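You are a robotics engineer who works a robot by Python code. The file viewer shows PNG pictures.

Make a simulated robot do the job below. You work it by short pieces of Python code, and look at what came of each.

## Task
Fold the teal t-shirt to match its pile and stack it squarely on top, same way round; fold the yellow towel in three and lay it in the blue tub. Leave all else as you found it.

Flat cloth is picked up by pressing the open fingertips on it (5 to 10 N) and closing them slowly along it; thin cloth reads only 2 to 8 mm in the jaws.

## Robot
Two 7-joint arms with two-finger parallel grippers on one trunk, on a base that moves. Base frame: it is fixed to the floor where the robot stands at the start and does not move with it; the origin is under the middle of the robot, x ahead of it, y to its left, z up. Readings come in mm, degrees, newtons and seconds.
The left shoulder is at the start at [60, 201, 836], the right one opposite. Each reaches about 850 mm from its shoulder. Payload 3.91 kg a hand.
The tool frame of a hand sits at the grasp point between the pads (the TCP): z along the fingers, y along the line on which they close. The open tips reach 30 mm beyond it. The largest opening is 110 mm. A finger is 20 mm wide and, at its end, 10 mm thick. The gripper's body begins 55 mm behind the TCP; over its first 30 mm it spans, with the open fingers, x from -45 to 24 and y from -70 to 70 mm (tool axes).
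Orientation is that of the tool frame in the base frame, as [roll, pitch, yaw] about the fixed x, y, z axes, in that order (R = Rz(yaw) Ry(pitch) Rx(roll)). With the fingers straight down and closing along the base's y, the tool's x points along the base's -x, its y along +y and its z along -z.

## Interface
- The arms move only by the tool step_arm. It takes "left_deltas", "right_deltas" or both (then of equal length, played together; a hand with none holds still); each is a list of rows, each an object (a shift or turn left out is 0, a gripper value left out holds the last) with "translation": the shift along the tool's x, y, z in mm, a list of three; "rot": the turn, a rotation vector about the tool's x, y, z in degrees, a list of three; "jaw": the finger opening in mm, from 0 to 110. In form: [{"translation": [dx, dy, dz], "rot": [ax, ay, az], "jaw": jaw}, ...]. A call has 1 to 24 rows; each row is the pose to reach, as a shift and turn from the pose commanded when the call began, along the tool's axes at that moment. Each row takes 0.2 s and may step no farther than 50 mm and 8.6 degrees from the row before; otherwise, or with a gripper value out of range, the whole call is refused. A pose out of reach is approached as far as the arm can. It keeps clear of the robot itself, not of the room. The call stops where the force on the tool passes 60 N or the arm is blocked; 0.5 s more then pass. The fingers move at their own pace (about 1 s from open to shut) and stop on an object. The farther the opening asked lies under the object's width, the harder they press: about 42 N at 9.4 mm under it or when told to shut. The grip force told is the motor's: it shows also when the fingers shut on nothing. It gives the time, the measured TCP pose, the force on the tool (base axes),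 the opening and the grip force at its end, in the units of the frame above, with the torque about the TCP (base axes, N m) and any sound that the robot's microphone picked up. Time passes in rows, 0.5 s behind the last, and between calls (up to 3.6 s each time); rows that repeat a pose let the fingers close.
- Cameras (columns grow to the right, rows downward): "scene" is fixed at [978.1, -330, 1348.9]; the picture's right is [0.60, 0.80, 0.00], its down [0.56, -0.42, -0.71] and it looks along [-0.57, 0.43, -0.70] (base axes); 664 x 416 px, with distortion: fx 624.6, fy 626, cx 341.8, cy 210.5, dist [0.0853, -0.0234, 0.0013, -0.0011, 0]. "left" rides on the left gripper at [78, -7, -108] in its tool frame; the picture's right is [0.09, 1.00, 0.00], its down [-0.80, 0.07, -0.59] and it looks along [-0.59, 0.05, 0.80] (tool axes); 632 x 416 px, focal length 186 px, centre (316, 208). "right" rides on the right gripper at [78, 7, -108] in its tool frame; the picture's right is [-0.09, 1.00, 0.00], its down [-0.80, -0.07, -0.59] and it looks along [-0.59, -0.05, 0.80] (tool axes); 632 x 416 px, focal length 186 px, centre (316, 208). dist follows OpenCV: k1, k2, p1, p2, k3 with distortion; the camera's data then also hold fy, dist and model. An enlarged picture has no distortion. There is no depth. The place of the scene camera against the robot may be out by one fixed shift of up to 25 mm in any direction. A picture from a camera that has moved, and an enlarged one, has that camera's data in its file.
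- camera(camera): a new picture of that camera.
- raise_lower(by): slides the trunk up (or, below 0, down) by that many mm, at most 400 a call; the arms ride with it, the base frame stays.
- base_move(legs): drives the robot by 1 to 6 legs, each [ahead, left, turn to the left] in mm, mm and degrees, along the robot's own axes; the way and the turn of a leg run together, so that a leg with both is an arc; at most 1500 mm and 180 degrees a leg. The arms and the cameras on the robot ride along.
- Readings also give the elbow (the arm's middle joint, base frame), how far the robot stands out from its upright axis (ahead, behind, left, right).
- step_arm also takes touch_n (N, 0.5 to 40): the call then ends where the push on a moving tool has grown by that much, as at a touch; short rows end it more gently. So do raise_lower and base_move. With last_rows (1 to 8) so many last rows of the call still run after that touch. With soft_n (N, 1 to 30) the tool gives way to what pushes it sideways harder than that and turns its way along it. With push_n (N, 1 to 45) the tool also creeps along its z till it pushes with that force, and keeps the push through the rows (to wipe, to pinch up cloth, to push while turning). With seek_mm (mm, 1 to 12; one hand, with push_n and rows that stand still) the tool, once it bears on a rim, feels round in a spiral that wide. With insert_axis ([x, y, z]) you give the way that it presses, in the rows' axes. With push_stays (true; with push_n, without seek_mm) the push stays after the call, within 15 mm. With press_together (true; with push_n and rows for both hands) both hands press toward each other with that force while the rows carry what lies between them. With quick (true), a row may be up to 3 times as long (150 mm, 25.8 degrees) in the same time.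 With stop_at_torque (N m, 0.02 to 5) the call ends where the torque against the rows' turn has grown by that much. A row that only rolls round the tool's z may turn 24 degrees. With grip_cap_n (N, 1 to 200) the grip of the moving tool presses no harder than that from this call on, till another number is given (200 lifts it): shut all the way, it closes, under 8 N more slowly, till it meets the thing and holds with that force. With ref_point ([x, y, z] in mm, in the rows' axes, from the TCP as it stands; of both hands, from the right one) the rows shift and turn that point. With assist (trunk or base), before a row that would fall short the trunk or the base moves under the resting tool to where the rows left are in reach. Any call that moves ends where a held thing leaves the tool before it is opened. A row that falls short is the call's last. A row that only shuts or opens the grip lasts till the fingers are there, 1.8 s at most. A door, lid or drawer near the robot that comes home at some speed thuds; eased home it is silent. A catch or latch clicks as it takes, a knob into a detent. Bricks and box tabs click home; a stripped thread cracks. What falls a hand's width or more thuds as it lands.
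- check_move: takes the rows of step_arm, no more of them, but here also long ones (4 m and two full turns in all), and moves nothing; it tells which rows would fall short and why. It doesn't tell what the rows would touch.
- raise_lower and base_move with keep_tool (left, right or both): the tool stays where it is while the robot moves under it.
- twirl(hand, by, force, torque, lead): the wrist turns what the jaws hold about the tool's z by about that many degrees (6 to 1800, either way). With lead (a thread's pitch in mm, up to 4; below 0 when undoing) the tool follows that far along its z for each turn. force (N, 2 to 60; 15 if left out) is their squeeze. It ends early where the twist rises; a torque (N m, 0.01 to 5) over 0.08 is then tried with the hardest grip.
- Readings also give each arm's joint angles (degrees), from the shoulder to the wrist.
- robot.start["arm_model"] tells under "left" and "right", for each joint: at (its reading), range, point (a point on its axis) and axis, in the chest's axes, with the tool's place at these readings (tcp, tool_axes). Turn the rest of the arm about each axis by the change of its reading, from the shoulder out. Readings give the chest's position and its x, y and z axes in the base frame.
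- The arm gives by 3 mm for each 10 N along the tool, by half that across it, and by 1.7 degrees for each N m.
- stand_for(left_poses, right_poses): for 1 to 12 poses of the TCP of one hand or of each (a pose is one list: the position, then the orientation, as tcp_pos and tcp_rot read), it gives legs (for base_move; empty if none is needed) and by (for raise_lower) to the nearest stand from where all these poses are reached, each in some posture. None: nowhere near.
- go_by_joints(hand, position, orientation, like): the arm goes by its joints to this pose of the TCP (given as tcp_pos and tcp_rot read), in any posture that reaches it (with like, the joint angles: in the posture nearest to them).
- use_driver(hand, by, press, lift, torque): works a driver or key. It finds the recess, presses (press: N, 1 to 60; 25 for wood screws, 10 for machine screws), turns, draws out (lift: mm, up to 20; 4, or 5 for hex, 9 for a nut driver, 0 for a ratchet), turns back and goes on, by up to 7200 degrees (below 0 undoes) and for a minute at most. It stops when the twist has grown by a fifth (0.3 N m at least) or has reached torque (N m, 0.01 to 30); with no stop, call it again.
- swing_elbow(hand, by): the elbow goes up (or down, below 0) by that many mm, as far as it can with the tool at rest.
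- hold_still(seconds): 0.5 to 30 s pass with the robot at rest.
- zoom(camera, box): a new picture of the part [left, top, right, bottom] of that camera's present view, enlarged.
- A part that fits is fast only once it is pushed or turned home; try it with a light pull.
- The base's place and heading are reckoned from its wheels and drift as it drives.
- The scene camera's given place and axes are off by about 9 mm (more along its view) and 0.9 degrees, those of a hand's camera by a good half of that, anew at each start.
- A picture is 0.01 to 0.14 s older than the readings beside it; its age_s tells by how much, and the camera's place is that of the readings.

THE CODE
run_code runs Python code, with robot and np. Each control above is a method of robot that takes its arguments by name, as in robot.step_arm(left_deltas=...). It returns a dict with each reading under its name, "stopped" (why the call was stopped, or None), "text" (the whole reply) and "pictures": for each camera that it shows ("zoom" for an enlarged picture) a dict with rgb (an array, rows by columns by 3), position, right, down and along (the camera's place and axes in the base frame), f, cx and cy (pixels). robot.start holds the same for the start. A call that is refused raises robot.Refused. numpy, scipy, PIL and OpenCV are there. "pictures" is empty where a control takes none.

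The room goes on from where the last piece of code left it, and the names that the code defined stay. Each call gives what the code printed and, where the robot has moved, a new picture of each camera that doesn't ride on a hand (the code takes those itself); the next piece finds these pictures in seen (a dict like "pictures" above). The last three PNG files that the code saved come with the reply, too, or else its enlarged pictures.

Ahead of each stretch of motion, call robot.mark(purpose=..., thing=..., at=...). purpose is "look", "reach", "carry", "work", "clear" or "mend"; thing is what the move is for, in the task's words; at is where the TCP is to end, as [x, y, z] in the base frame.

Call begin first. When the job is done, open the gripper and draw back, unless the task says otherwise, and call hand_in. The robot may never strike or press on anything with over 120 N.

Request:
begin()

```text
The code runs in /workdir/runs/start0.
t: 0.0
left_tcp_pos: [527.1, 227.5, 956.8]
left_tcp_rot: [-180.0, -0.1, 180.0]
left_ft_force: [0.0, 0.0, 0.0]
left_torque: [0.0, 0.0, 0.0]
left_finger_gap: 109.9
left_grasp_force: 0.1
left_joint angles: [-11.8, 28.7, -2.0, 57.7, -18.9, 96.9, 8.3]
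left_elbow: [219.0, 272.0, 1126.0]
right_tcp_pos: [410.1, -174.4, 978.0]
right_tcp_rot: [-179.9, -0.1, -179.8]
right_ft_force: [0.0, 0.0, 0.0]
right_torque: [0.0, 0.0, 0.0]
right_finger_gap: 109.9
right_grasp_force: 0.2
right_joint angles: [-17.0, 11.2, 6.8, 81.4, -19.8, 95.6, 23.1]
right_elbow: [123.0, -297.0, 1154.0]
trunk travel left (down, up): [-280.0, 310.0]
robot x, y, heading: [-0.5, -1.6, -0.1]
stands out: [570.0, 290.0, 340.0, 370.0]
chest position: [1.5, 0.0, 835.5]
chest axes: [[1.0, 0.0, -0.0018], [0.0, 1.0, 0.0], [0.0018, 0.0, 1.0]]
at 0 s; pictures: scene
```

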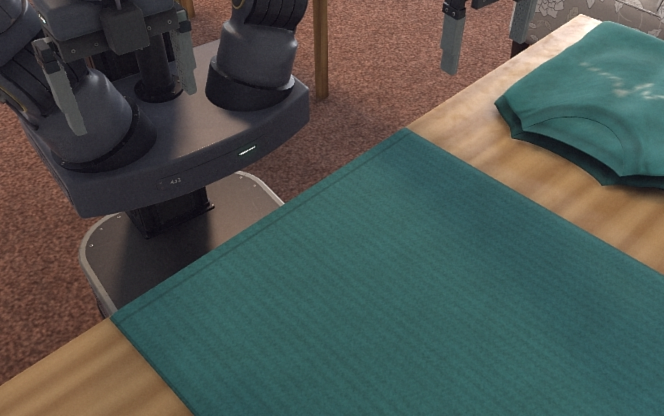

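```python
from PIL import Image
import json
print(robot.start.keys())
print(robot.start['text'] if 'text' in robot.start else '')
print(json.dumps(robot.start['arm_model'])[:3000])
def save(p,name,scale=1):
    im=Image.fromarray(p['rgb'])
    if scale!=1: im=im.resize((int(im.width*scale),int(im.height*scale)),Image.LANCZOS)
    im.save(name)
L=robot.camera(camera='left'); R=robot.camera(camera='right')
for r,n in((L,'left'),(R,'right')):
    p=r['pictures'][n]; print({k:v for k,v in p.items() if k!='rgb'})
    save(p,n+'.png',2)
```

```text
dict_keys(['stopped', 'text', 't', 'left_tcp_pos', 'left_tcp_rot', 'left_ft_force', 'left_torque', 'left_finger_gap', 'left_grasp_force', 'left_joint angles', 'left_elbow', 'right_tcp_pos', 'right_tcp_rot', 'right_ft_force', 'right_torque', 'right_finger_gap', 'right_grasp_force', 'right_joint angles', 'right_elbow', 'trunk travel left (down, up)', 'robot x, y, heading', 'stands out', 'chest position', 'chest axes', 'pictures', 'arm_model'])
t: 0.0
left_tcp_pos: [527.1, 227.5, 956.8]
left_tcp_rot: [-180.0, -0.1, 180.0]
left_ft_force: [0.0, 0.0, 0.0]
left_torque: [0.0, 0.0, 0.0]
left_finger_gap: 109.9
left_grasp_force: 0.1
left_joint angles: [-11.8, 28.7, -2.0, 57.7, -18.9, 96.9, 8.3]
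left_elbow: [219.0, 272.0, 1126.0]
right_tcp_pos: [410.1, -174.4, 978.0]
right_tcp_rot: [-179.9, -0.1, -179.8]
right_ft_force: [0.0, 0.0, 0.0]
right_torque: [0.0, 0.0, 0.0]
right_finger_gap: 109.9
right_grasp_force: 0.2
right_joint angles: [-17.0, 11.2, 6.8, 81.4, -19.8, 95.6, 23.1]
right_elbow: [123.0, -297.0, 1154.0]
trunk travel left (down, up): [-280.0, 310.0]
robot x, y, heading: [-0.5, -1.6, -0.1]
stands out: [570.0, 290.0, 340.0, 370.0]
chest position: [1.5, 0.0, 835.5]
chest axes: [[1.0, 0.0, -0.0018], [0.0, 1.0, 0.0], [0.0018, 0.0, 1.0]]
{"left": {"at": [-11.77, 28.68, -1.96, 57.68, -18.93, 96.89, 8.29], "range": [[-129.0, 129.0], [-84.0, 118.0], [-147.0, 147.0], [2.0, 152.0], [-164.0, 164.0], [-115.0, 115.0], [-172.0, 172.0]], "point": [[58.8, 146.2, -150.8], [58.5, 201.4, 0.3], [106.0, 222.6, 87.4], [216.8, 272.0, 290.5], [314.8, 257.7, 302.7], [523.2, 227.4, 328.5], [523.4, 227.4, 258.5]], "axis": [[-0.0017, 0.3429, 0.9394], [0.2046, 0.9196, -0.3353], [-0.4683, -0.2088, -0.8585], [0.175, 0.9305, -0.3218], [-0.9823, 0.1427, -0.1216], [0.1438, 0.9896, 0.0001], [-0.0017, 0.0001, 1.0]], "slides": [false, false, false, false, false, false, false], "tcp": [523.6, 227.4, 123.5], "tool_axes": [[-1.0, -0.0005, -0.0017], [-0.0005, 1.0, -0.0001], [0.0017, -0.0001, -1.0]]}, "right": {"at": [-17.02, 11.23, 6.83, 81.36, -19.78, 95.56, 23.1], "range": [[-129.0, 129.0], [-84.0, 118.0], [-147.0, 147.0], [2.0, 152.0], [-164.0, 164.0], [-115.0, 115.0], [-172.0, 172.0]], "point": [[58.8, -146.2, -150.9], [58.5, -201.4, 0.3], [77.2, -230.1, 95.8], [120.9, -297.0, 318.5], [212.1, -257.7, 328.3], [406.0, -174.3, 349.2], [406.2, -174.4, 279.2]], "axis": [[0.0017, 0.3429, -0.9394], [-0.2933, 0.8982, 0.3274], [0.1845, -0.2828, 0.9413], [-0.4028, 0.8518, 0.3349], [0.9141, 0.3934, 0.0986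], [-0.3952, 0.9186, -0.002], [0.0024, -0.0011, -1.0]], "slides": [false, false, false, false, false, false, false], "tcp": [406.5, -174.5, 144.2], "tool_axes": [[-1.0, -0.0031, -0.0024], [-0.0031, 1.0, -0.0011], [0.0024, -0.0011, -1.0]]}}
{'position': array([ 448.8,  220.5, 1064.5]), 'right': array([-0.0884,  0.9961,  0.0016]), 'down': array([0.802 , 0.0701, 0.5931]), 'along': array([ 0.5907,  0.0538, -0.8051]), 'f': 185.5, 'cx': 316.0, 'cy': 208.0, 'age_s': 0.038}
{'position': array([ 332. , -167.7, 1086.9]), 'right': array([8.480e-02, 9.964e-01, 2.000e-04]), 'down': array([ 0.8019, -0.0684,  0.5935]), 'along': array([ 0.5914, -0.0501, -0.8049]), 'f': 185.5, 'cx': 316.0, 'cy': 208.0, 'age_s': 0.023}
at 0 s; pictures: left.png, right.png
```

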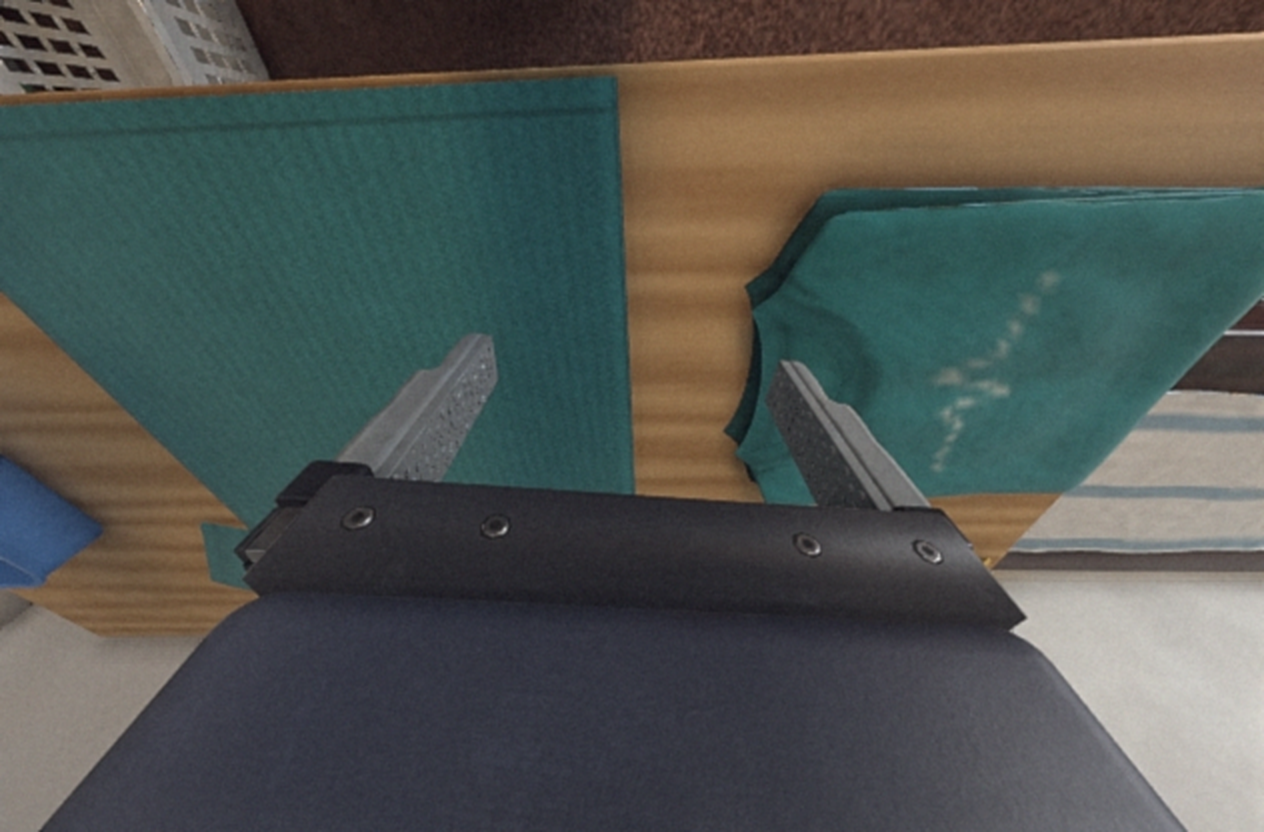

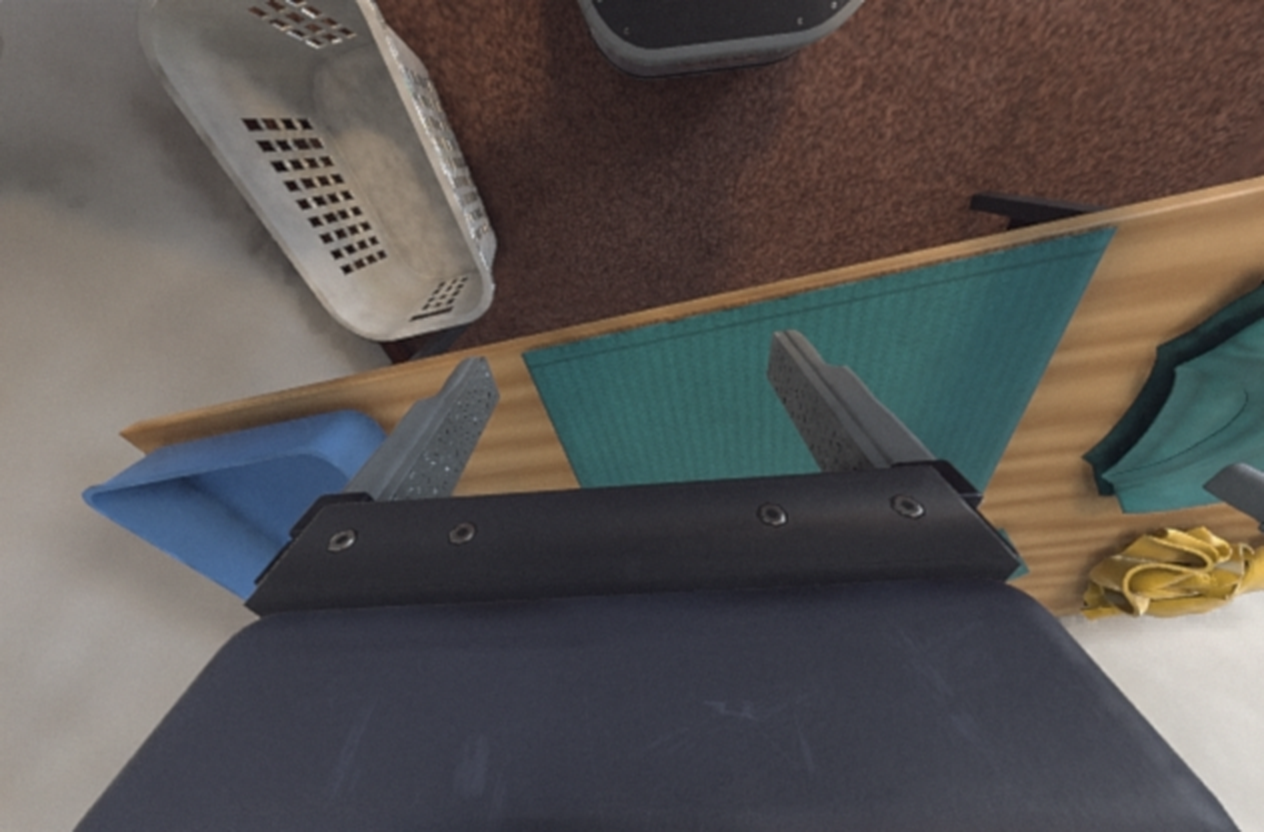

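```python
import cv2
S0=robot.start['pictures']['scene']
print({k:v for k,v in S0.items() if k!='rgb'})
PL0=L['pictures']['left']; PR0=R['pictures']['right']
def ray(p,u,v):
    if 'dist' in p and p['dist'] is not None:
        K=np.array([[p['f'],0,p['cx']],[0,p.get('fy',p['f']),p['cy']],[0,0,1.]])
        x,y=cv2.undistortPoints(np.array([[[u,v]]],float),K,np.array(p['dist'],float))[0,0]
    else:
        x=(u-p['cx'])/p['f']; y=(v-p['cy'])/p['f']
    d=x*np.array(p['right'])+y*np.array(p['down'])+np.array(p['along'])
    return np.array(p['position'],float),d/np.linalg.norm(d)
def onz(p,u,v,z):
    o,d=ray(p,u,v); return o+d*(z-o[2])/d[2]
def tri(*obs):
    A=np.zeros((3,3));b=np.zeros(3);rs=[]
    for p,u,v in obs:
        o,d=ray(p,u,v);M=np.eye(3)-np.outer(d,d);A+=M;b+=M@o;rs.append((o,M))
    X=np.linalg.solve(A,b)
    return X.round(1),[round(float(np.linalg.norm(M@(X-o))),1) for o,M in rs]
def proj(p,X):
    X=np.atleast_2d(X)-np.array(p['position'])
    z=X@np.array(p['along']);x=X@np.array(p['right'])/z;y=X@np.array(p['down'])/z
    if 'dist' in p and p['dist'] is not None:
        k1,k2,p1,p2,k3=p['dist'];r2=x*x+y*y;g=1+k1*r2+k2*r2*r2+k3*r2**3
        x,y=x*g+2*p1*x*y+p2*(r2+2*x*x),y*g+p1*(r2+2*y*y)+2*p2*x*y
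    return np.stack([x*p['f']+p['cx'],y*p.get('fy',p['f'])+p['cy']],1),z
print('hem left',tri((PL0,616/2,77/2),(PR0,1117/2,227/2),(S0,406,128)))
print('hem left',tri((PL0,616/2,77/2),(PR0,1117/2,227/2)))
print('hem right',tri((PR0,523/2,353/2),(S0,110,318)))
z=robot.zoom(camera='scene',box=[464,0,664,200]); save(z['pictures']['zoom'],'z1.png')
print({k:v for k,v in z['pictures']['zoom'].items() if k!='rgb'}, z['pictures']['zoom']['rgb'].shape)
z=robot.zoom(camera='left',box=[350,70,632,300]); save(z['pictures']['zoom'],'z2.png')
z=robot.zoom(camera='right',box=[500,200,632,330]); save(z['pictures']['zoom'],'z3.png')
```

```text
{'position': array([ 978.1, -330. , 1348.9]), 'right': array([0.6002, 0.7998, 0.    ]), 'down': array([ 0.5606, -0.4207, -0.7133]), 'along': array([-0.5705,  0.4281, -0.7009]), 'f': 624.6, 'cx': 341.8, 'cy': 210.5, 'fy': 626.0, 'dist': array([ 0.0853, -0.0234,  0.0013, -0.0011,  0.    ]), 'model': 'radial', 'age_s': 0.045}
hem left (array([418.4, 209.9, 765. ]), [1.3, 2.2, 3.1])
hem left (array([417.9, 208.6, 763.3]), [0.0, 0.0])
hem right (array([ 484.6, -284.6,  766. ]), [0.4, 0.4])
{'position': array([ 978.1, -330. , 1348.9]), 'right': array([0.6002, 0.7998, 0.    ]), 'down': array([ 0.5606, -0.4207, -0.7133]), 'along': array([-0.5705,  0.4281, -0.7009]), 'f': 1313.2, 'cx': -42.2, 'cy': 436.9, 'age_s': 0.045} (415, 664, 3)
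at 0 s; pictures: z1.png, z2.png, z3.png
```

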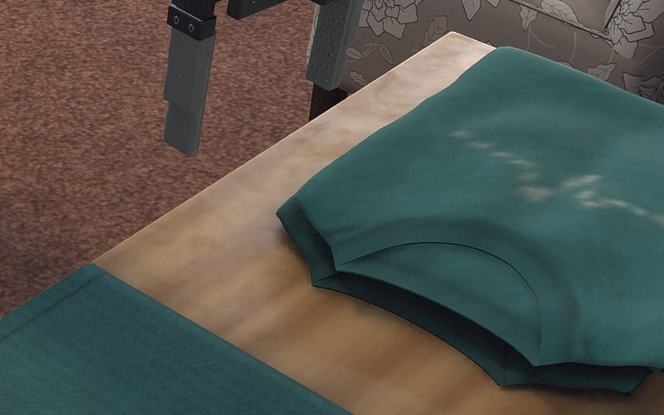

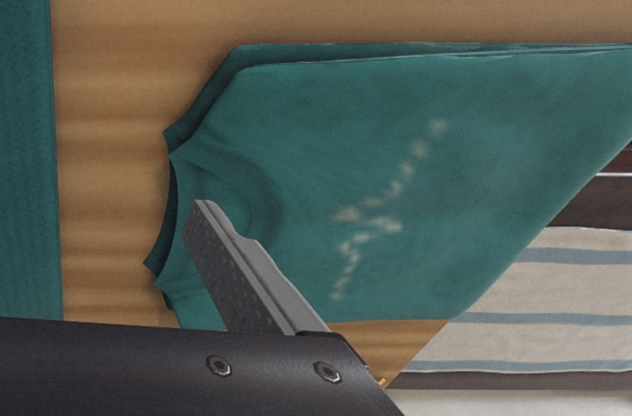

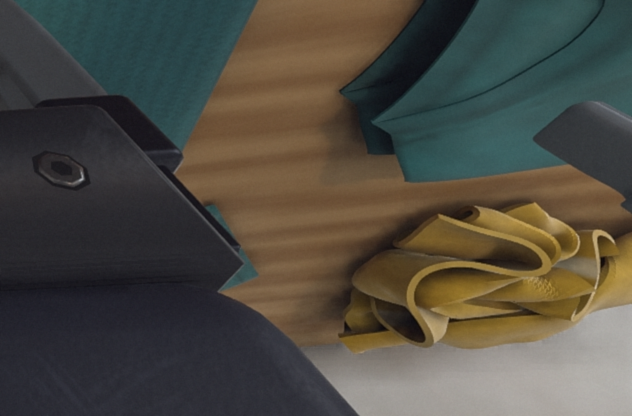

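```python
from PIL import ImageDraw
ZT=763
def ortho(p,z=ZT,xr=(300,1400),yr=(-900,900),s=0.7,grid=100):
    # picture: up=+x, left=+y
    H=int((xr[1]-xr[0])*s);W=int((yr[1]-yr[0])*s)
    xs=xr[1]-(np.arange(H)+.5)/s; ys=yr[1]-(np.arange(W)+.5)/s
    X,Y=np.meshgrid(xs,ys,indexing='ij')
    P=np.stack([X.ravel(),Y.ravel(),np.full(X.size,z)],1)
    uv,zz=proj(p,P); uv[zz<=10]=-100
    if 'dist' in p:
        Q=P-p['position'];rr=np.hypot(Q@p['right'],Q@p['down'])/np.maximum(zz,1e-6); uv[rr>0.9]=-100
    m=uv.reshape(H,W,2).astype(np.float32)
    im=cv2.remap(p['rgb'],m[...,0]-0.5,m[...,1]-0.5,cv2.INTER_CUBIC)
    im=Image.fromarray(im);d=ImageDraw.Draw(im)
    if grid:
        for x in range(int(np.ceil(xr[0]/grid))*grid,int(xr[1]),grid):
            v=(xr[1]-x)*s
            for y in range(int(np.ceil(yr[0]/grid))*grid,int(yr[1]),grid):
                u=(yr[1]-y)*s; d.line([(u-3,v),(u+3,v)],fill=(255,255,255));d.line([(u,v-3),(u,v+3)],fill=(255,255,255))
            d.text((2,v-5),str(x),fill=(255,255,0))
        for y in range(int(np.ceil(yr[0]/grid))*grid,int(yr[1]),grid):
            d.text(((yr[1]-y)*s-10,2),str(y),fill=(255,255,0))
    return im
ortho(PL0).save('o1.png');ortho(PR0).save('o2.png');ortho(S0).save('o3.png')
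```

```text
at 0 s; pictures: o1.png, o2.png, o3.png
```

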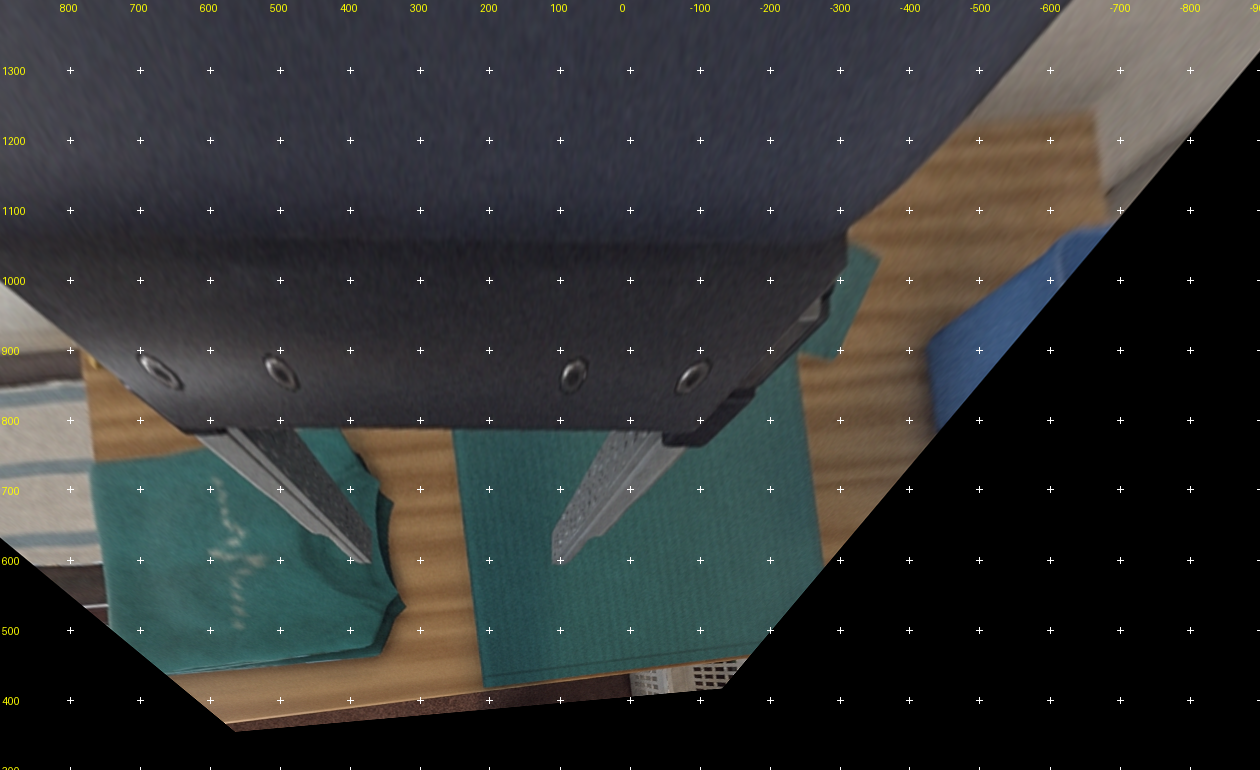

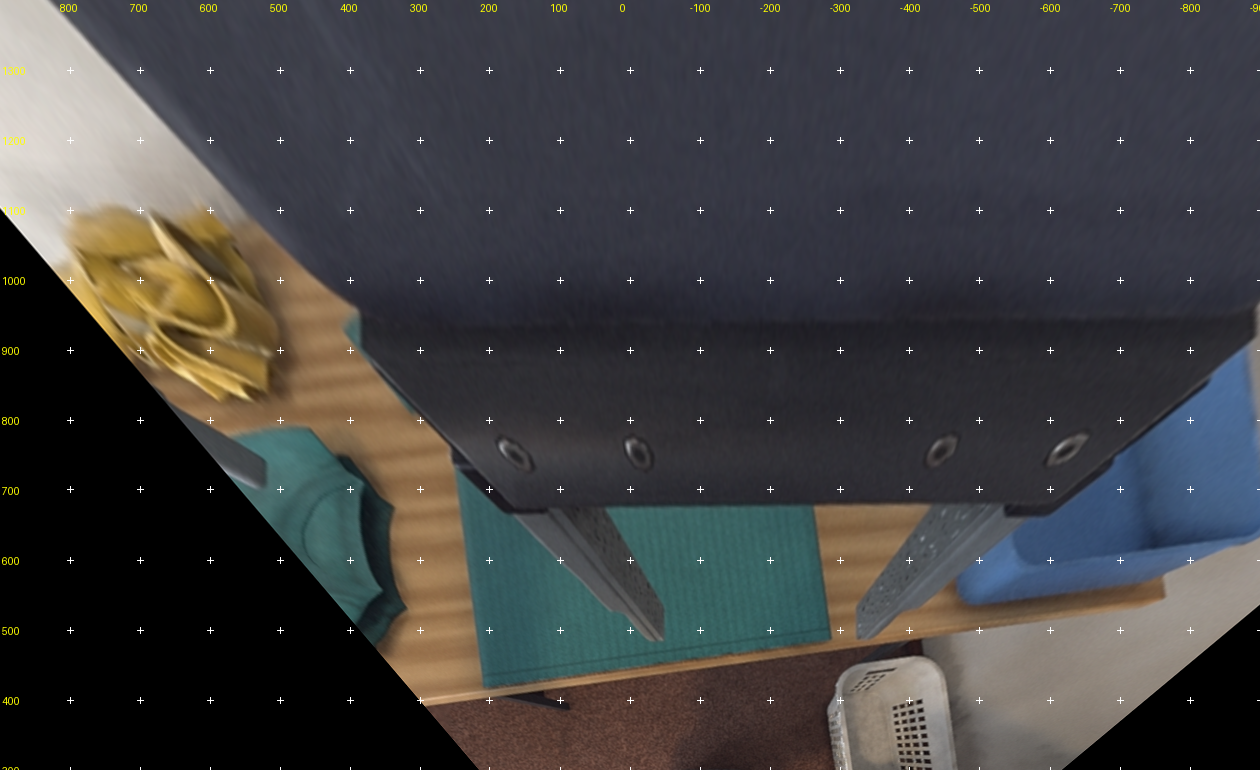

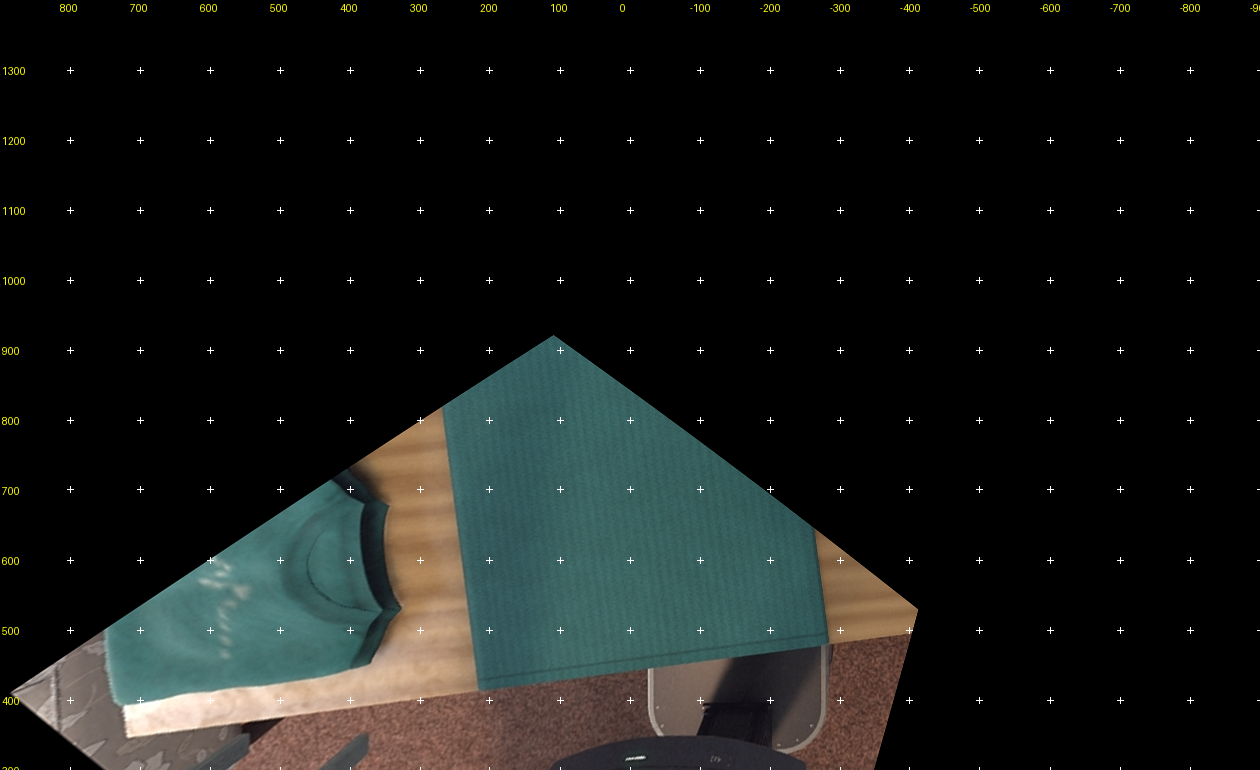

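```python
print('foot tip',onz(PR0,972/2,203/2,20), onz(PR0,1100/2,210/2,20))
print('right foot',onz(PR0,465/2,325/2,20),onz(PR0,415/2,358/2,20))
for h in (0,100,200,300):
    print(h,'base front',onz(PR0,660/2,76/2,h).round(),onz(PR0,600/2,45/2,h).round(),onz(PR0,850/2,20/2,h).round(),'scene',onz(S0,245,171,h).round(),onz(S0,80,255,h).round(),onz(S0,110,315,h).round())
for h in (0,300,400,500):
    print(h,'basket',[onz(PR0,u/2,v/2,h).round() for u,v in((495,300),(370,340),(375,5),(140,30))])
for h in (640,680,700):
    print(h,'chest',[onz(S0,u,v,h).round() for u,v in((77,200),(200,165),(310,88))])
# pile points
def z1(u,v): return u,v
Z1=robot.zoom(camera='scene',box=[464,0,664,200])['pictures']['zoom']
Z2=robot.zoom(camera='left',box=[350,70,632,300])['pictures']['zoom']
Z3=robot.zoom(camera='right',box=[500,200,632,330])['pictures']['zoom']
print('neck near low',tri((Z1,313,286),(Z2,162,133),(PR0,1084/2,0)) if 0 else tri((Z1,313,286),(Z2,162,133)))
print('neck near top',tri((Z1,336,271),(Z2,169,155)))
print('neck far low',tri((Z1,500,386),(Z2,143,264),(Z3,340,92)))
print('neck far top',tri((Z1,532,366),(Z2,155,285),(Z3,372,122)))
print('shoulder near low',tri((Z1,276,213),(Z2,236,45)))
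print('shoulder near top',tri((Z1,297,197),(Z2,240,68)))
print('shoulder far top',tri((Z1,660,366),(Z3,405,181)))
print('logo',tri((Z1,457,133),(Z2,438,125)))
for c in ((0,0),):
  print(robot.stand_for(left_poses=[[1000,300,793,180,0,180],[450,200,793,180,0,180]]))
```

```text
foot tip [526.4092748  672.72940176  20.        ] [ 570.09435444 1003.23956859   20.        ]
right foot [ 732.17061999 -708.50630781   20.        ] [ 826.87018584 -907.09783121   20.        ]
0 base front [222. -97.   0.] [ 163. -220.    0.] [170. 292.   0.] scene [-458.  351.    0.] [-422. -207.    0.] [-172. -220.   -0.]
100 base front [ 232. -103.  100.] [ 178. -215.  100.] [185. 250. 100.] scene [-352.  300.  100.] [-318. -216.  100.] [ -87. -229.  100.]
200 base front [ 242. -110.  200.] [ 194. -211.  200.] [200. 207. 200.] scene [-245.  250.  200.] [-214. -225.  200.] [  -2. -237.  200.]
300 base front [ 252. -116.  300.] [ 209. -206.  300.] [215. 165. 300.] scene [-139.  199.  300.] [-110. -234.  300.] [  83. -245.  300.]
0 basket [array([ 671., -603.,    0.]), array([  763., -1035.,     0.]), array([  68., -662.,    0.]), array([   60., -1161.,     0.])]
300 basket [array([ 578., -483.,  300.]), array([ 644., -796.,  300.]), array([ 141., -525.,  300.]), array([ 135., -887.,  300.])]
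400 basket [array([ 547., -443.,  400.]), array([ 604., -716.,  400.]), array([ 165., -480.,  400.]), array([ 160., -796.,  400.])]
500 basket [array([ 515., -403.,  500.]), array([ 565., -636.,  500.]), array([ 189., -434.,  500.]), array([ 185., -704.,  500.])]
640 chest [array([ 124., -226.,  640.]), array([163., -27., 640.]), array([ 82., 263., 640.])]
680 chest [array([ 172., -232.,  680.]), array([209., -44., 680.]), array([132., 229., 680.])]
700 chest [array([ 196., -235.,  700.]), array([232., -52., 700.]), array([157., 213., 700.])]
neck near low (array([533.7, 319.1, 767.4]), [1.6, 1.6])
neck near top (array([546.1, 323.9, 786. ]), [1.5, 1.5])
neck far low (array([679.4, 338.5, 764.2]), [2.9, 2.5, 3.3])
neck far top (array([690.8, 349.3, 784.7]), [1.7, 2.6, 3.3])
shoulder near low (array([463.5, 353.2, 776.7]), [1.6, 1.6])
shoulder near top (array([476.8, 353.9, 797.2]), [3.3, 3.3])
shoulder far top (array([745.6, 399.9, 794.9]), [3.0, 3.0])
logo (array([498.1, 513.1, 804. ]), [0.2, 0.2])
{'stopped': None, 'text': 'legs: [[525.0, -150.0, 0.0]]\nby: 200.0', 'legs': [[525.0, -150.0, 0.0]], 'by': 200.0, 'pictures': {}}
at 0 s; pictures: scene, 007_zoom.png, 008_zoom.png, 009_zoom.png
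```

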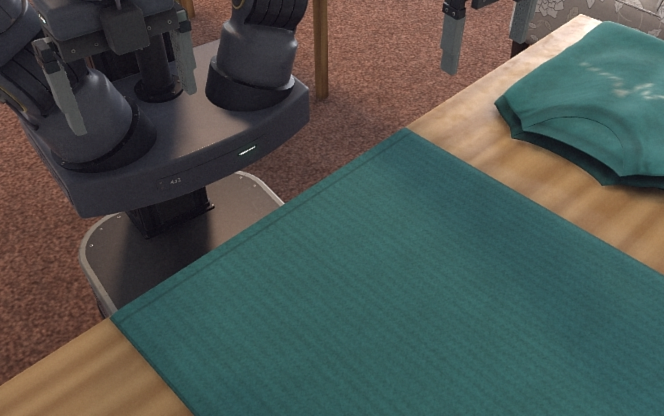

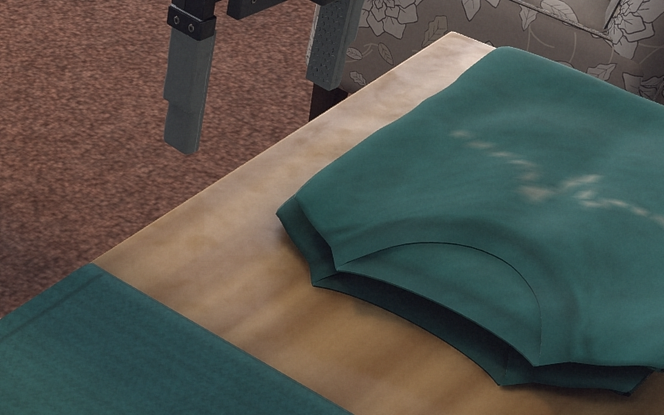

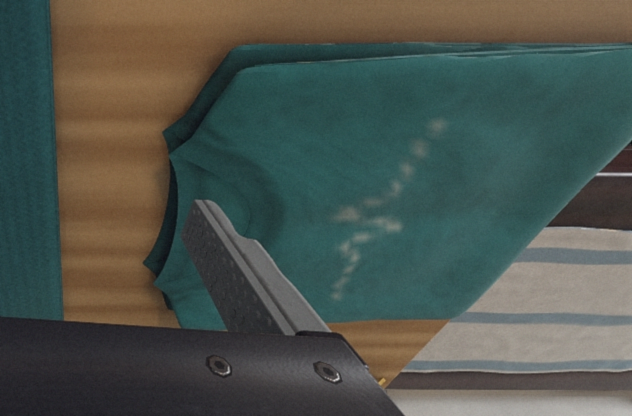

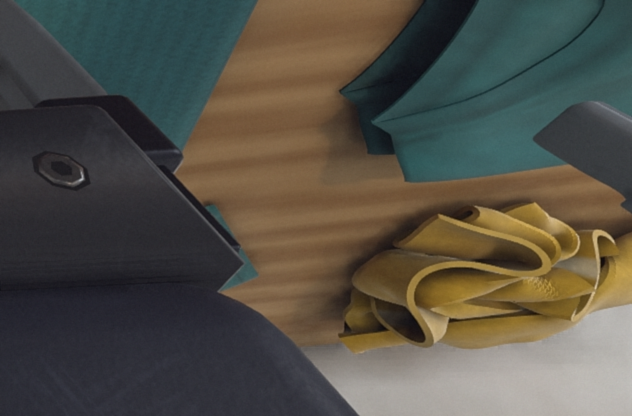

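```python
from scipy.spatial.transform import Rotation as Rot
for h in (280,300,320):
    print(h,'col',[onz(S0,u,v,h).round() for u,v in((148,238),(214,206),(130,228))])
z=robot.zoom(camera='scene',box=[40,100,340,330]); save(z['pictures']['zoom'],'z1.png',1.5)
z=robot.zoom(camera='right',box=[200,0,632,200]); save(z['pictures']['zoom'],'z2.png',1.5)
z=robot.zoom(camera='right',box=[0,120,280,330]); save(z['pictures']['zoom'],'z3.png',1.5)
help(robot.step_arm)
```

```text
280 col [array([-89., -91., 280.]), array([-92.,  82., 280.]), array([-144., -110.,  280.])]
300 col [array([-69., -95., 300.]), array([-72.,  74., 300.]), array([-123., -114.,  300.])]
320 col [array([ -49., -100.,  320.]), array([-52.,  67., 320.]), array([-102., -118.,  320.])]
Help on function call in module __main__:

call(**given)
at 0 s; pictures: z1.png, z2.png, z3.png
```

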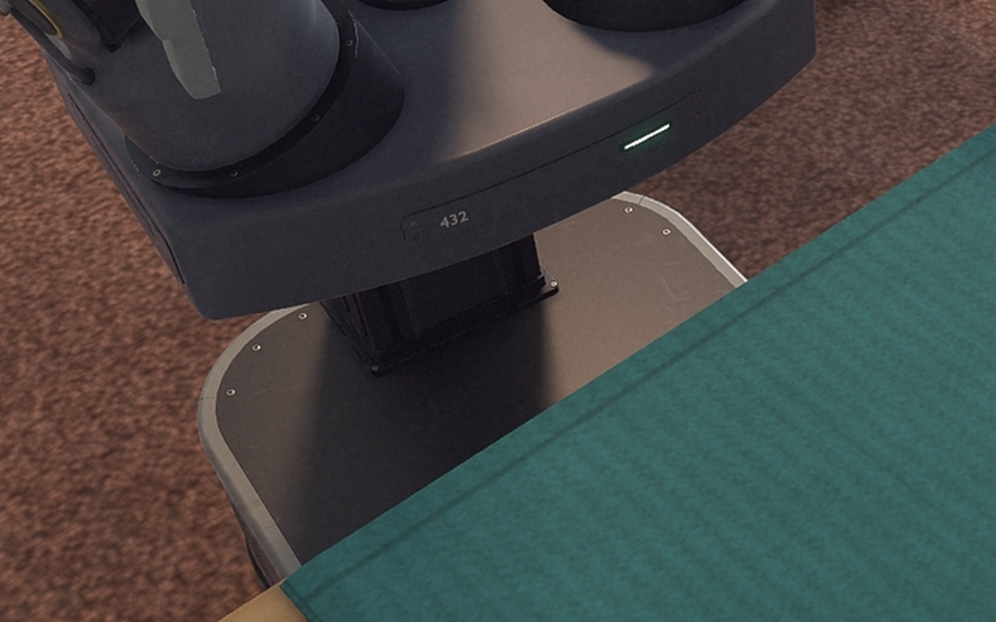

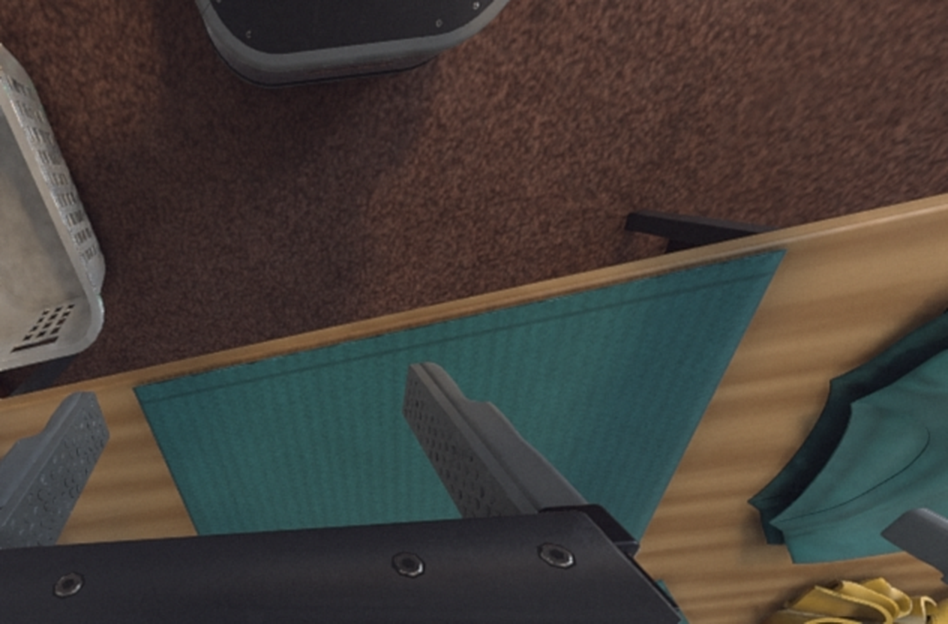

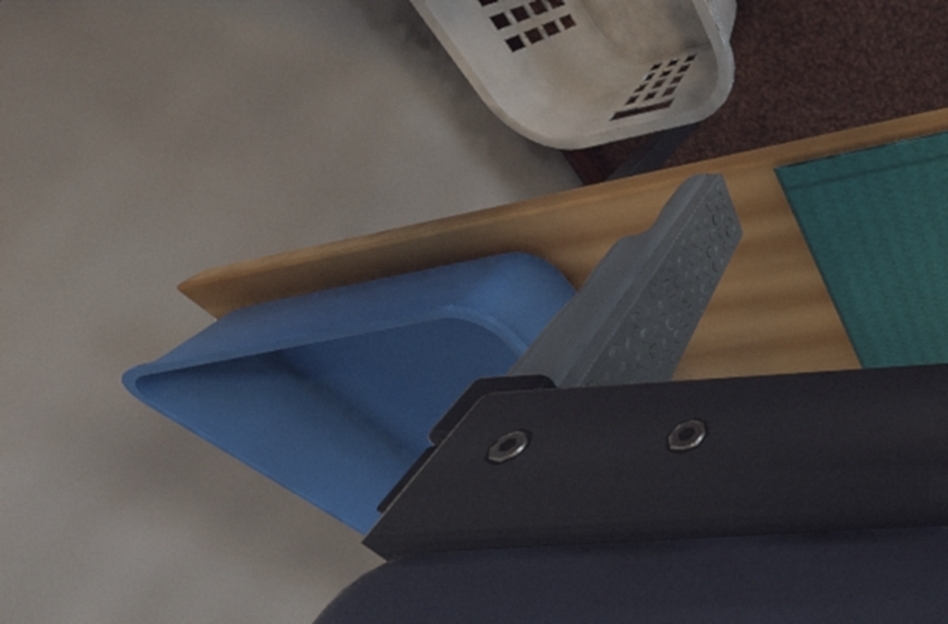

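```python
from scipy.spatial.transform import Slerp
def Rz(a): return Rot.from_euler('z',a,degrees=True).as_matrix()
def Rx(a): return Rot.from_euler('x',a,degrees=True).as_matrix()
def Ry(a): return Rot.from_euler('y',a,degrees=True).as_matrix()
def rpy2R(r): return Rot.from_euler('xyz',r,degrees=True).as_matrix()
def R2rpy(M): return Rot.from_matrix(M).as_euler('xyz',degrees=True)
RD=np.diag([-1.,1,-1])
TF={'o':np.array([451.3,-37.8,763.]),'a':7.68}
def W(u,v,h=0): return TF['o']+Rz(TF['a'])@np.array([u,v,h],float)
def T(p): return Rz(-TF['a'])@(np.array(p,float)-TF['o'])
def ori(yaw=0,tilt=0,roll=0):
    # table frame: yaw of the hand, tilt = fingers point ahead, roll = fingers point to the hand's left
    return Rz(TF['a']+yaw)@Rx(roll)@Ry(-tilt)@RD
def tip(u,v,h,yaw=0,tilt=0,roll=0):
    M=ori(yaw,tilt,roll); return (W(u,v,h)-30*M[:,2],M)
ST=dict(robot.start)
def upd(r):
    for k,v in r.items():
        if k not in('pictures','text'): ST[k]=v
    return r
def cur(h): return np.array(ST[h+'_tcp_pos'],float),rpy2R(ST[h+'_tcp_rot'])
def mkrows(p0,poses,jaws=None):
    out=[]
    for i,(p,M) in enumerate(poses):
        d={'translation':[round(float(x),2) for x in p0[1].T@(p-p0[0])],'rot':[round(float(x),3) for x in Rot.from_matrix(p0[1].T@M).as_rotvec(degrees=True)]}
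        if jaws is not None and jaws[i] is not None: d['jaw']=float(jaws[i])
        out.append(d)
    return out
AM=robot.start['arm_model']
def fk(h,q):
    m=AM[h];M=np.eye(3);t=np.zeros(3);pts=[]
    for i in range(7):
        a=np.array(m['axis'][i]);a/=np.linalg.norm(a);c=np.array(m['point'][i])
        pts.append(M@c+t)
        Q=Rot.from_rotvec(a*np.radians(q[i]-m['at'][i])).as_matrix()
        t=t+M@(c-Q@c);M=M@Q
    return M@np.array(m['tcp'])+t,M@np.array(m['tool_axes']).T,np.array(pts)
def rel(pose,stand,lift):
    # pose as it would be for the robot at its present place, if it stood at stand (u,v,heading), trunk lifted
    c=W(stand[0],stand[1]);c[2]=lift;A=Rz(-(TF['a']+stand[2]))
    x,y,hd=ST['robot x, y, heading'];B=Rz(hd)
    return (B@A@(pose[0]-c)+np.array([x,y,0]),B@A@pose[1])
def side_path(s,n=6):
    far=[];near=[]
    for t in np.linspace(0,1,n):
        a=np.pi*t
        far.append(tip(475,s*(140+190*np.cos(a)),170*np.sin(a)+10*t,yaw=s*33*(1-t),tilt=25-10*t,roll=s*30*t))
        near.append(tip(35,s*(140+75*np.cos(a)),65*np.sin(a)+10*t,yaw=0,tilt=0,roll=0))
    return far,near
for stand,lift in (((-265,-90,-15),110),((-265,-110,-20),110),((-250,-100,-10),130)):
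    far,near=side_path(-1)
    far=[tip(475,-330,120,-33,25)]+far; near=[tip(35,-215,120)]+near
    r=robot.check_move(left_deltas=mkrows(cur('left'),[rel(p,stand,lift) for p in far]),right_deltas=mkrows(cur('right'),[rel(p,stand,lift) for p in near]))
    print(stand,lift,r['text'])
```

```text
(-265, -90, -15) 110 left hand would fall short: row 1, 2, 3 (row 1: joint 4 at its end (1 is at the shoulder); short by 50.0 mm and 4.0 degrees; another posture of the arm reaches the last pose; with assist the robot looks for a place from which the rows are in reach)
(-265, -110, -20) 110 every row is in reach
(-250, -100, -10) 130 left hand would fall short: row 1, 2, 3 (row 1: joint 4 at its end (1 is at the shoulder); short by 42.0 mm and 3.0 degrees; another posture of the arm reaches the last pose; with assist the robot looks for a place from which the rows are in reach)
at 0 s; pictures: scene
```

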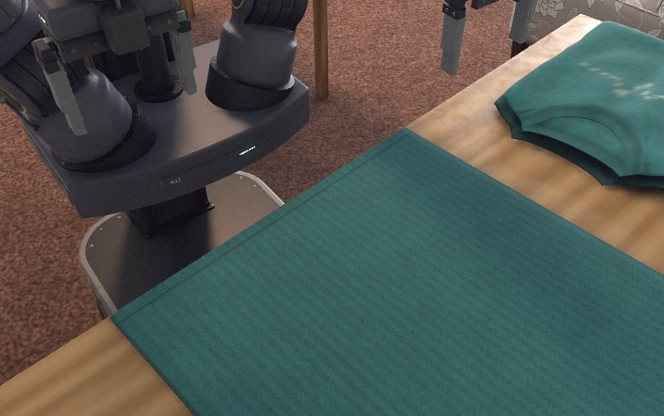

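```python
for h in (580,600,620,640):
    print(h,[onz(S0,u,v,h).round() for u,v in((101,196),(285,118),(190,176))], [onz(S0,u,v,h).round() for u,v in((81,217),(309,120))])
def side_path(s,n=6,ft=30,nt=-20,nu=35):
    far=[];near=[]
    for t in np.linspace(0,1,n):
        a=np.pi*t
        far.append(tip(475,s*(140+190*np.cos(a)),170*np.sin(a)+10*t,yaw=s*33*(1-t),tilt=ft-15*t,roll=s*30*t))
        near.append(tip(nu,s*(140+75*np.cos(a)),65*np.sin(a)+10*t,yaw=0,tilt=nt,roll=0))
    return far,near
def swd(pose,stand,lift,h):
    p,M=rel(pose,stand,lift);w=p-205*M[:,2];return round(float(np.linalg.norm(w-np.array([60,201 if h=='left' else -201,836]))))
for stand,lift,ft,nt in (((-230,-110,-15),230,30,-20),((-210,-110,-15),230,25,-25),((-190,-110,-10),230,25,-25),((-230,-110,-20),230,25,-20),((-200,-100,-15),230,25,-15)):
    far,near=side_path(-1,ft=ft,nt=nt)
    far=[tip(475,-330,120,-33,ft)]+far; near=[tip(35,-215,120,0,nt)]+near
    r=robot.check_move(left_deltas=mkrows(cur('left'),[rel(p,stand,lift) for p in far]),right_deltas=mkrows(cur('right'),[rel(p,stand,lift) for p in near]))
    print(stand,lift,[swd(p,stand,lift,'left') for p in far],r['text'])
```

```text
580 [array([  66., -180.,  580.]), array([ 65., 209., 580.]), array([111., -30., 580.])] [array([  97., -227.,  580.]), array([100., 245., 580.])]
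600 [array([  90., -184.,  600.]), array([ 89., 195., 600.]), array([134., -38., 600.])] [array([ 120., -230.,  600.]), array([123., 230., 600.])]
620 [array([ 114., -188.,  620.]), array([112., 181., 620.]), array([156., -46., 620.])] [array([ 142., -232.,  620.]), array([146., 215., 620.])]
640 [array([ 137., -192.,  640.]), array([136., 167., 640.]), array([179., -54., 640.])] [array([ 165., -235.,  640.]), array([169., 200., 640.])]
(-230, -110, -15) 230 [599, 607, 589, 560, 537, 534, 550] every row is in reach
(-210, -110, -15) 230 [602, 608, 590, 561, 538, 534, 550] every row is in reach
(-190, -110, -10) 230 [604, 610, 592, 561, 535, 530, 545] every row is in reach
(-230, -110, -20) 230 [600, 606, 589, 562, 541, 540, 556] every row is in reach
(-200, -100, -15) 230 [599, 605, 587, 555, 529, 524, 539] every row is in reach
at 0 s; pictures: scene
```

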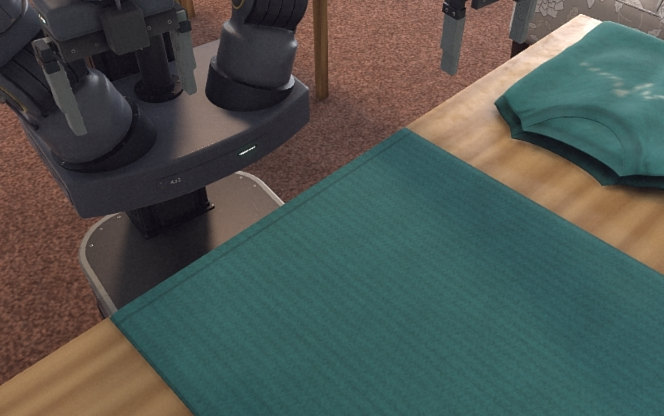

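```python
def leg_to(u,v,hd):
    x,y,h=ST['robot x, y, heading'];c=W(u,v);th=TF['a']+hd-h
    d=Rz(-(h+th/2))@np.array([c[0]-x,c[1]-y,0]);k=np.sinc(np.radians(th)/2/np.pi)
    return [round(float(d[0]/k),1),round(float(d[1]/k),1),round(float(th),2)]
def brief(r):
    print('t',r.get('t'),'stopped',r['stopped'],'base',r.get('robot x, y, heading'),'chest z',r.get('chest position',[0,0,0])[2])
    for h in('left','right'):
        p,M=cur(h);print(' ',h,'tip(T)',T(p+30*M[:,2]).round(1),'rot',ST[h+'_tcp_rot'],'F',ST[h+'_ft_force'],'gap',ST[h+'_finger_gap'],'grip',ST[h+'_grasp_force'],'q',ST[h+'_joint angles'])
def cam(n): return robot.camera(camera=n)['pictures'][n]
def zm(n,box): return robot.zoom(camera=n,box=[int(b) for b in box])['pictures']['zoom']
def orthoT(p,h=0,ur=(-100,800),vr=(-850,850),s=0.75,grid=100):
    H=int((ur[1]-ur[0])*s);Wd=int((vr[1]-vr[0])*s)
    us=ur[1]-(np.arange(H)+.5)/s; vs=vr[1]-(np.arange(Wd)+.5)/s
    U,V=np.meshgrid(us,vs,indexing='ij')
    P=np.stack([U.ravel(),V.ravel(),np.full(U.size,h)],1)@Rz(TF['a']).T+TF['o']
    out=np.zeros((H,Wd,3),np.uint8)
    for q in (p if isinstance(p,list) else [p]):
        uv,zz=proj(q,P); uv[zz<=10]=-100
        if 'dist' in q:
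            Q=P-q['position'];rr=np.hypot(Q@q['right'],Q@q['down'])/np.maximum(zz,1e-6); uv[rr>0.9]=-100
        m=uv.reshape(H,Wd,2).astype(np.float32)
        im=cv2.remap(q['rgb'],m[...,0]-0.5,m[...,1]-0.5,cv2.INTER_CUBIC,borderMode=cv2.BORDER_REPLICATE)
        ok=(m[...,0]>0)&(m[...,1]>0)&(m[...,0]<q['rgb'].shape[1])&(m[...,1]<q['rgb'].shape[0])
        out[ok]=im[ok]
    im=Image.fromarray(out);d=ImageDraw.Draw(im)
    if grid:
        for x in range(int(np.ceil(ur[0]/grid))*grid,int(ur[1]),grid):
            v=(ur[1]-x)*s
            for y in range(int(np.ceil(vr[0]/grid))*grid,int(vr[1]),grid):
                u=(vr[1]-y)*s; d.line([(u-3,v),(u+3,v)],fill=(255,255,255));d.line([(u,v-3),(u,v+3)],fill=(255,255,255))
            d.text((2,v-5),str(x),fill=(255,255,0))
        for y in range(int(np.ceil(vr[0]/grid))*grid,int(vr[1]),grid):
            d.text(((vr[1]-y)*s-8,2),str(y),fill=(255,255,0))
    return im
robot.mark(purpose='reach',thing='teal t-shirt, right sleeve and hem',at=[float(x) for x in W(475,-330,30)])
r=upd(robot.raise_lower(by=230));brief(r)
PL1=cam('left');PR1=cam('right')
lg=leg_to(-200,-100,-15);print(lg,W(-200,-100))
r=upd(robot.base_move(legs=[lg]));brief(r);print(r['text'])
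PL2=cam('left');PR2=cam('right')
save(PL2,'a.png',2);orthoT(PL2).save('b.png');orthoT(PR2).save('c.png')
```

```text
t 3.4 stopped None base [-0.5, -1.6, -0.1] chest z 1065.8
  left tip(T) [110.9 252.7 393.3] rot [-180.0, -0.2, 180.0] F [-0.1, 0.2, 0.2] gap 109.9 grip 0.0 q [-11.6, 28.7, -1.7, 57.8, -19.0, 96.8, 8.4]
  right tip(T) [ -58.8 -129.8  414.4] rot [-179.9, -0.1, -179.9] F [-0.4, -0.2, -0.1] gap 109.9 grip 0.0 q [-16.6, 11.2, 7.4, 81.5, -19.9, 95.5, 23.3]
[277.1, -144.5, -7.22] [ 266.45804402 -163.63104271  763.        ]
t 5.8 stopped None base [267.5, -158.4, -7.0] chest z 1065.8
  left tip(T) [370.   -7.5 393.5] rot [-180.0, -0.2, 173.1] F [0.1, 0.2, 0.0] gap 109.9 grip 0.0 q [-11.6, 28.8, -1.7, 57.7, -19.0, 97.0, 8.4]
  right tip(T) [ 155.2 -366.6  414.7] rot [-179.9, -0.1, 173.2] F [-0.1, -0.4, -0.1] gap 109.9 grip 0.0 q [-16.6, 11.3, 7.4, 81.4, -19.9, 95.6, 23.2]
t: 5.8
left_tcp_pos: [819.1, 4.2, 1186.5]
left_tcp_rot: [-180.0, -0.2, 173.1]
left_ft_force: [0.1, 0.2, 0.0]
left_torque: [-0.03, 0.01, -0.01]
left_finger_gap: 109.9
left_grasp_force: 0.0
left_joint angles: [-11.6, 28.8, -1.7, 57.7, -19.0, 97.0, 8.4]
left_elbow: [518.0, 86.0, 1356.0]
right_tcp_pos: [654.2, -380.3, 1207.7]
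right_tcp_rot: [-179.9, -0.1, 173.2]
right_ft_force: [-0.1, -0.4, -0.1]
right_torque: [0.05, -0.01, 0.01]
right_finger_gap: 109.9
right_grasp_force: 0.0
right_joint angles: [-16.6, 11.3, 7.4, 81.4, -19.9, 95.6, 23.2]
right_elbow: [354.0, -467.0, 1384.0]
trunk travel left (down, up): [-510.0, 80.0]
robot x, y, heading: [267.5, -158.4, -7.0]
stands out: [570.0, 290.0, 340.0, 370.0]
chest position: [269.8, -157.7, 1065.8]
chest axes: [[0.9926, -0.121, -0.0022], [0.121, 0.9926, 0.0001], [0.0021, -0.0003, 1.0]]
at 6 s; pictures: scene, a.png, b.png, c.png
```

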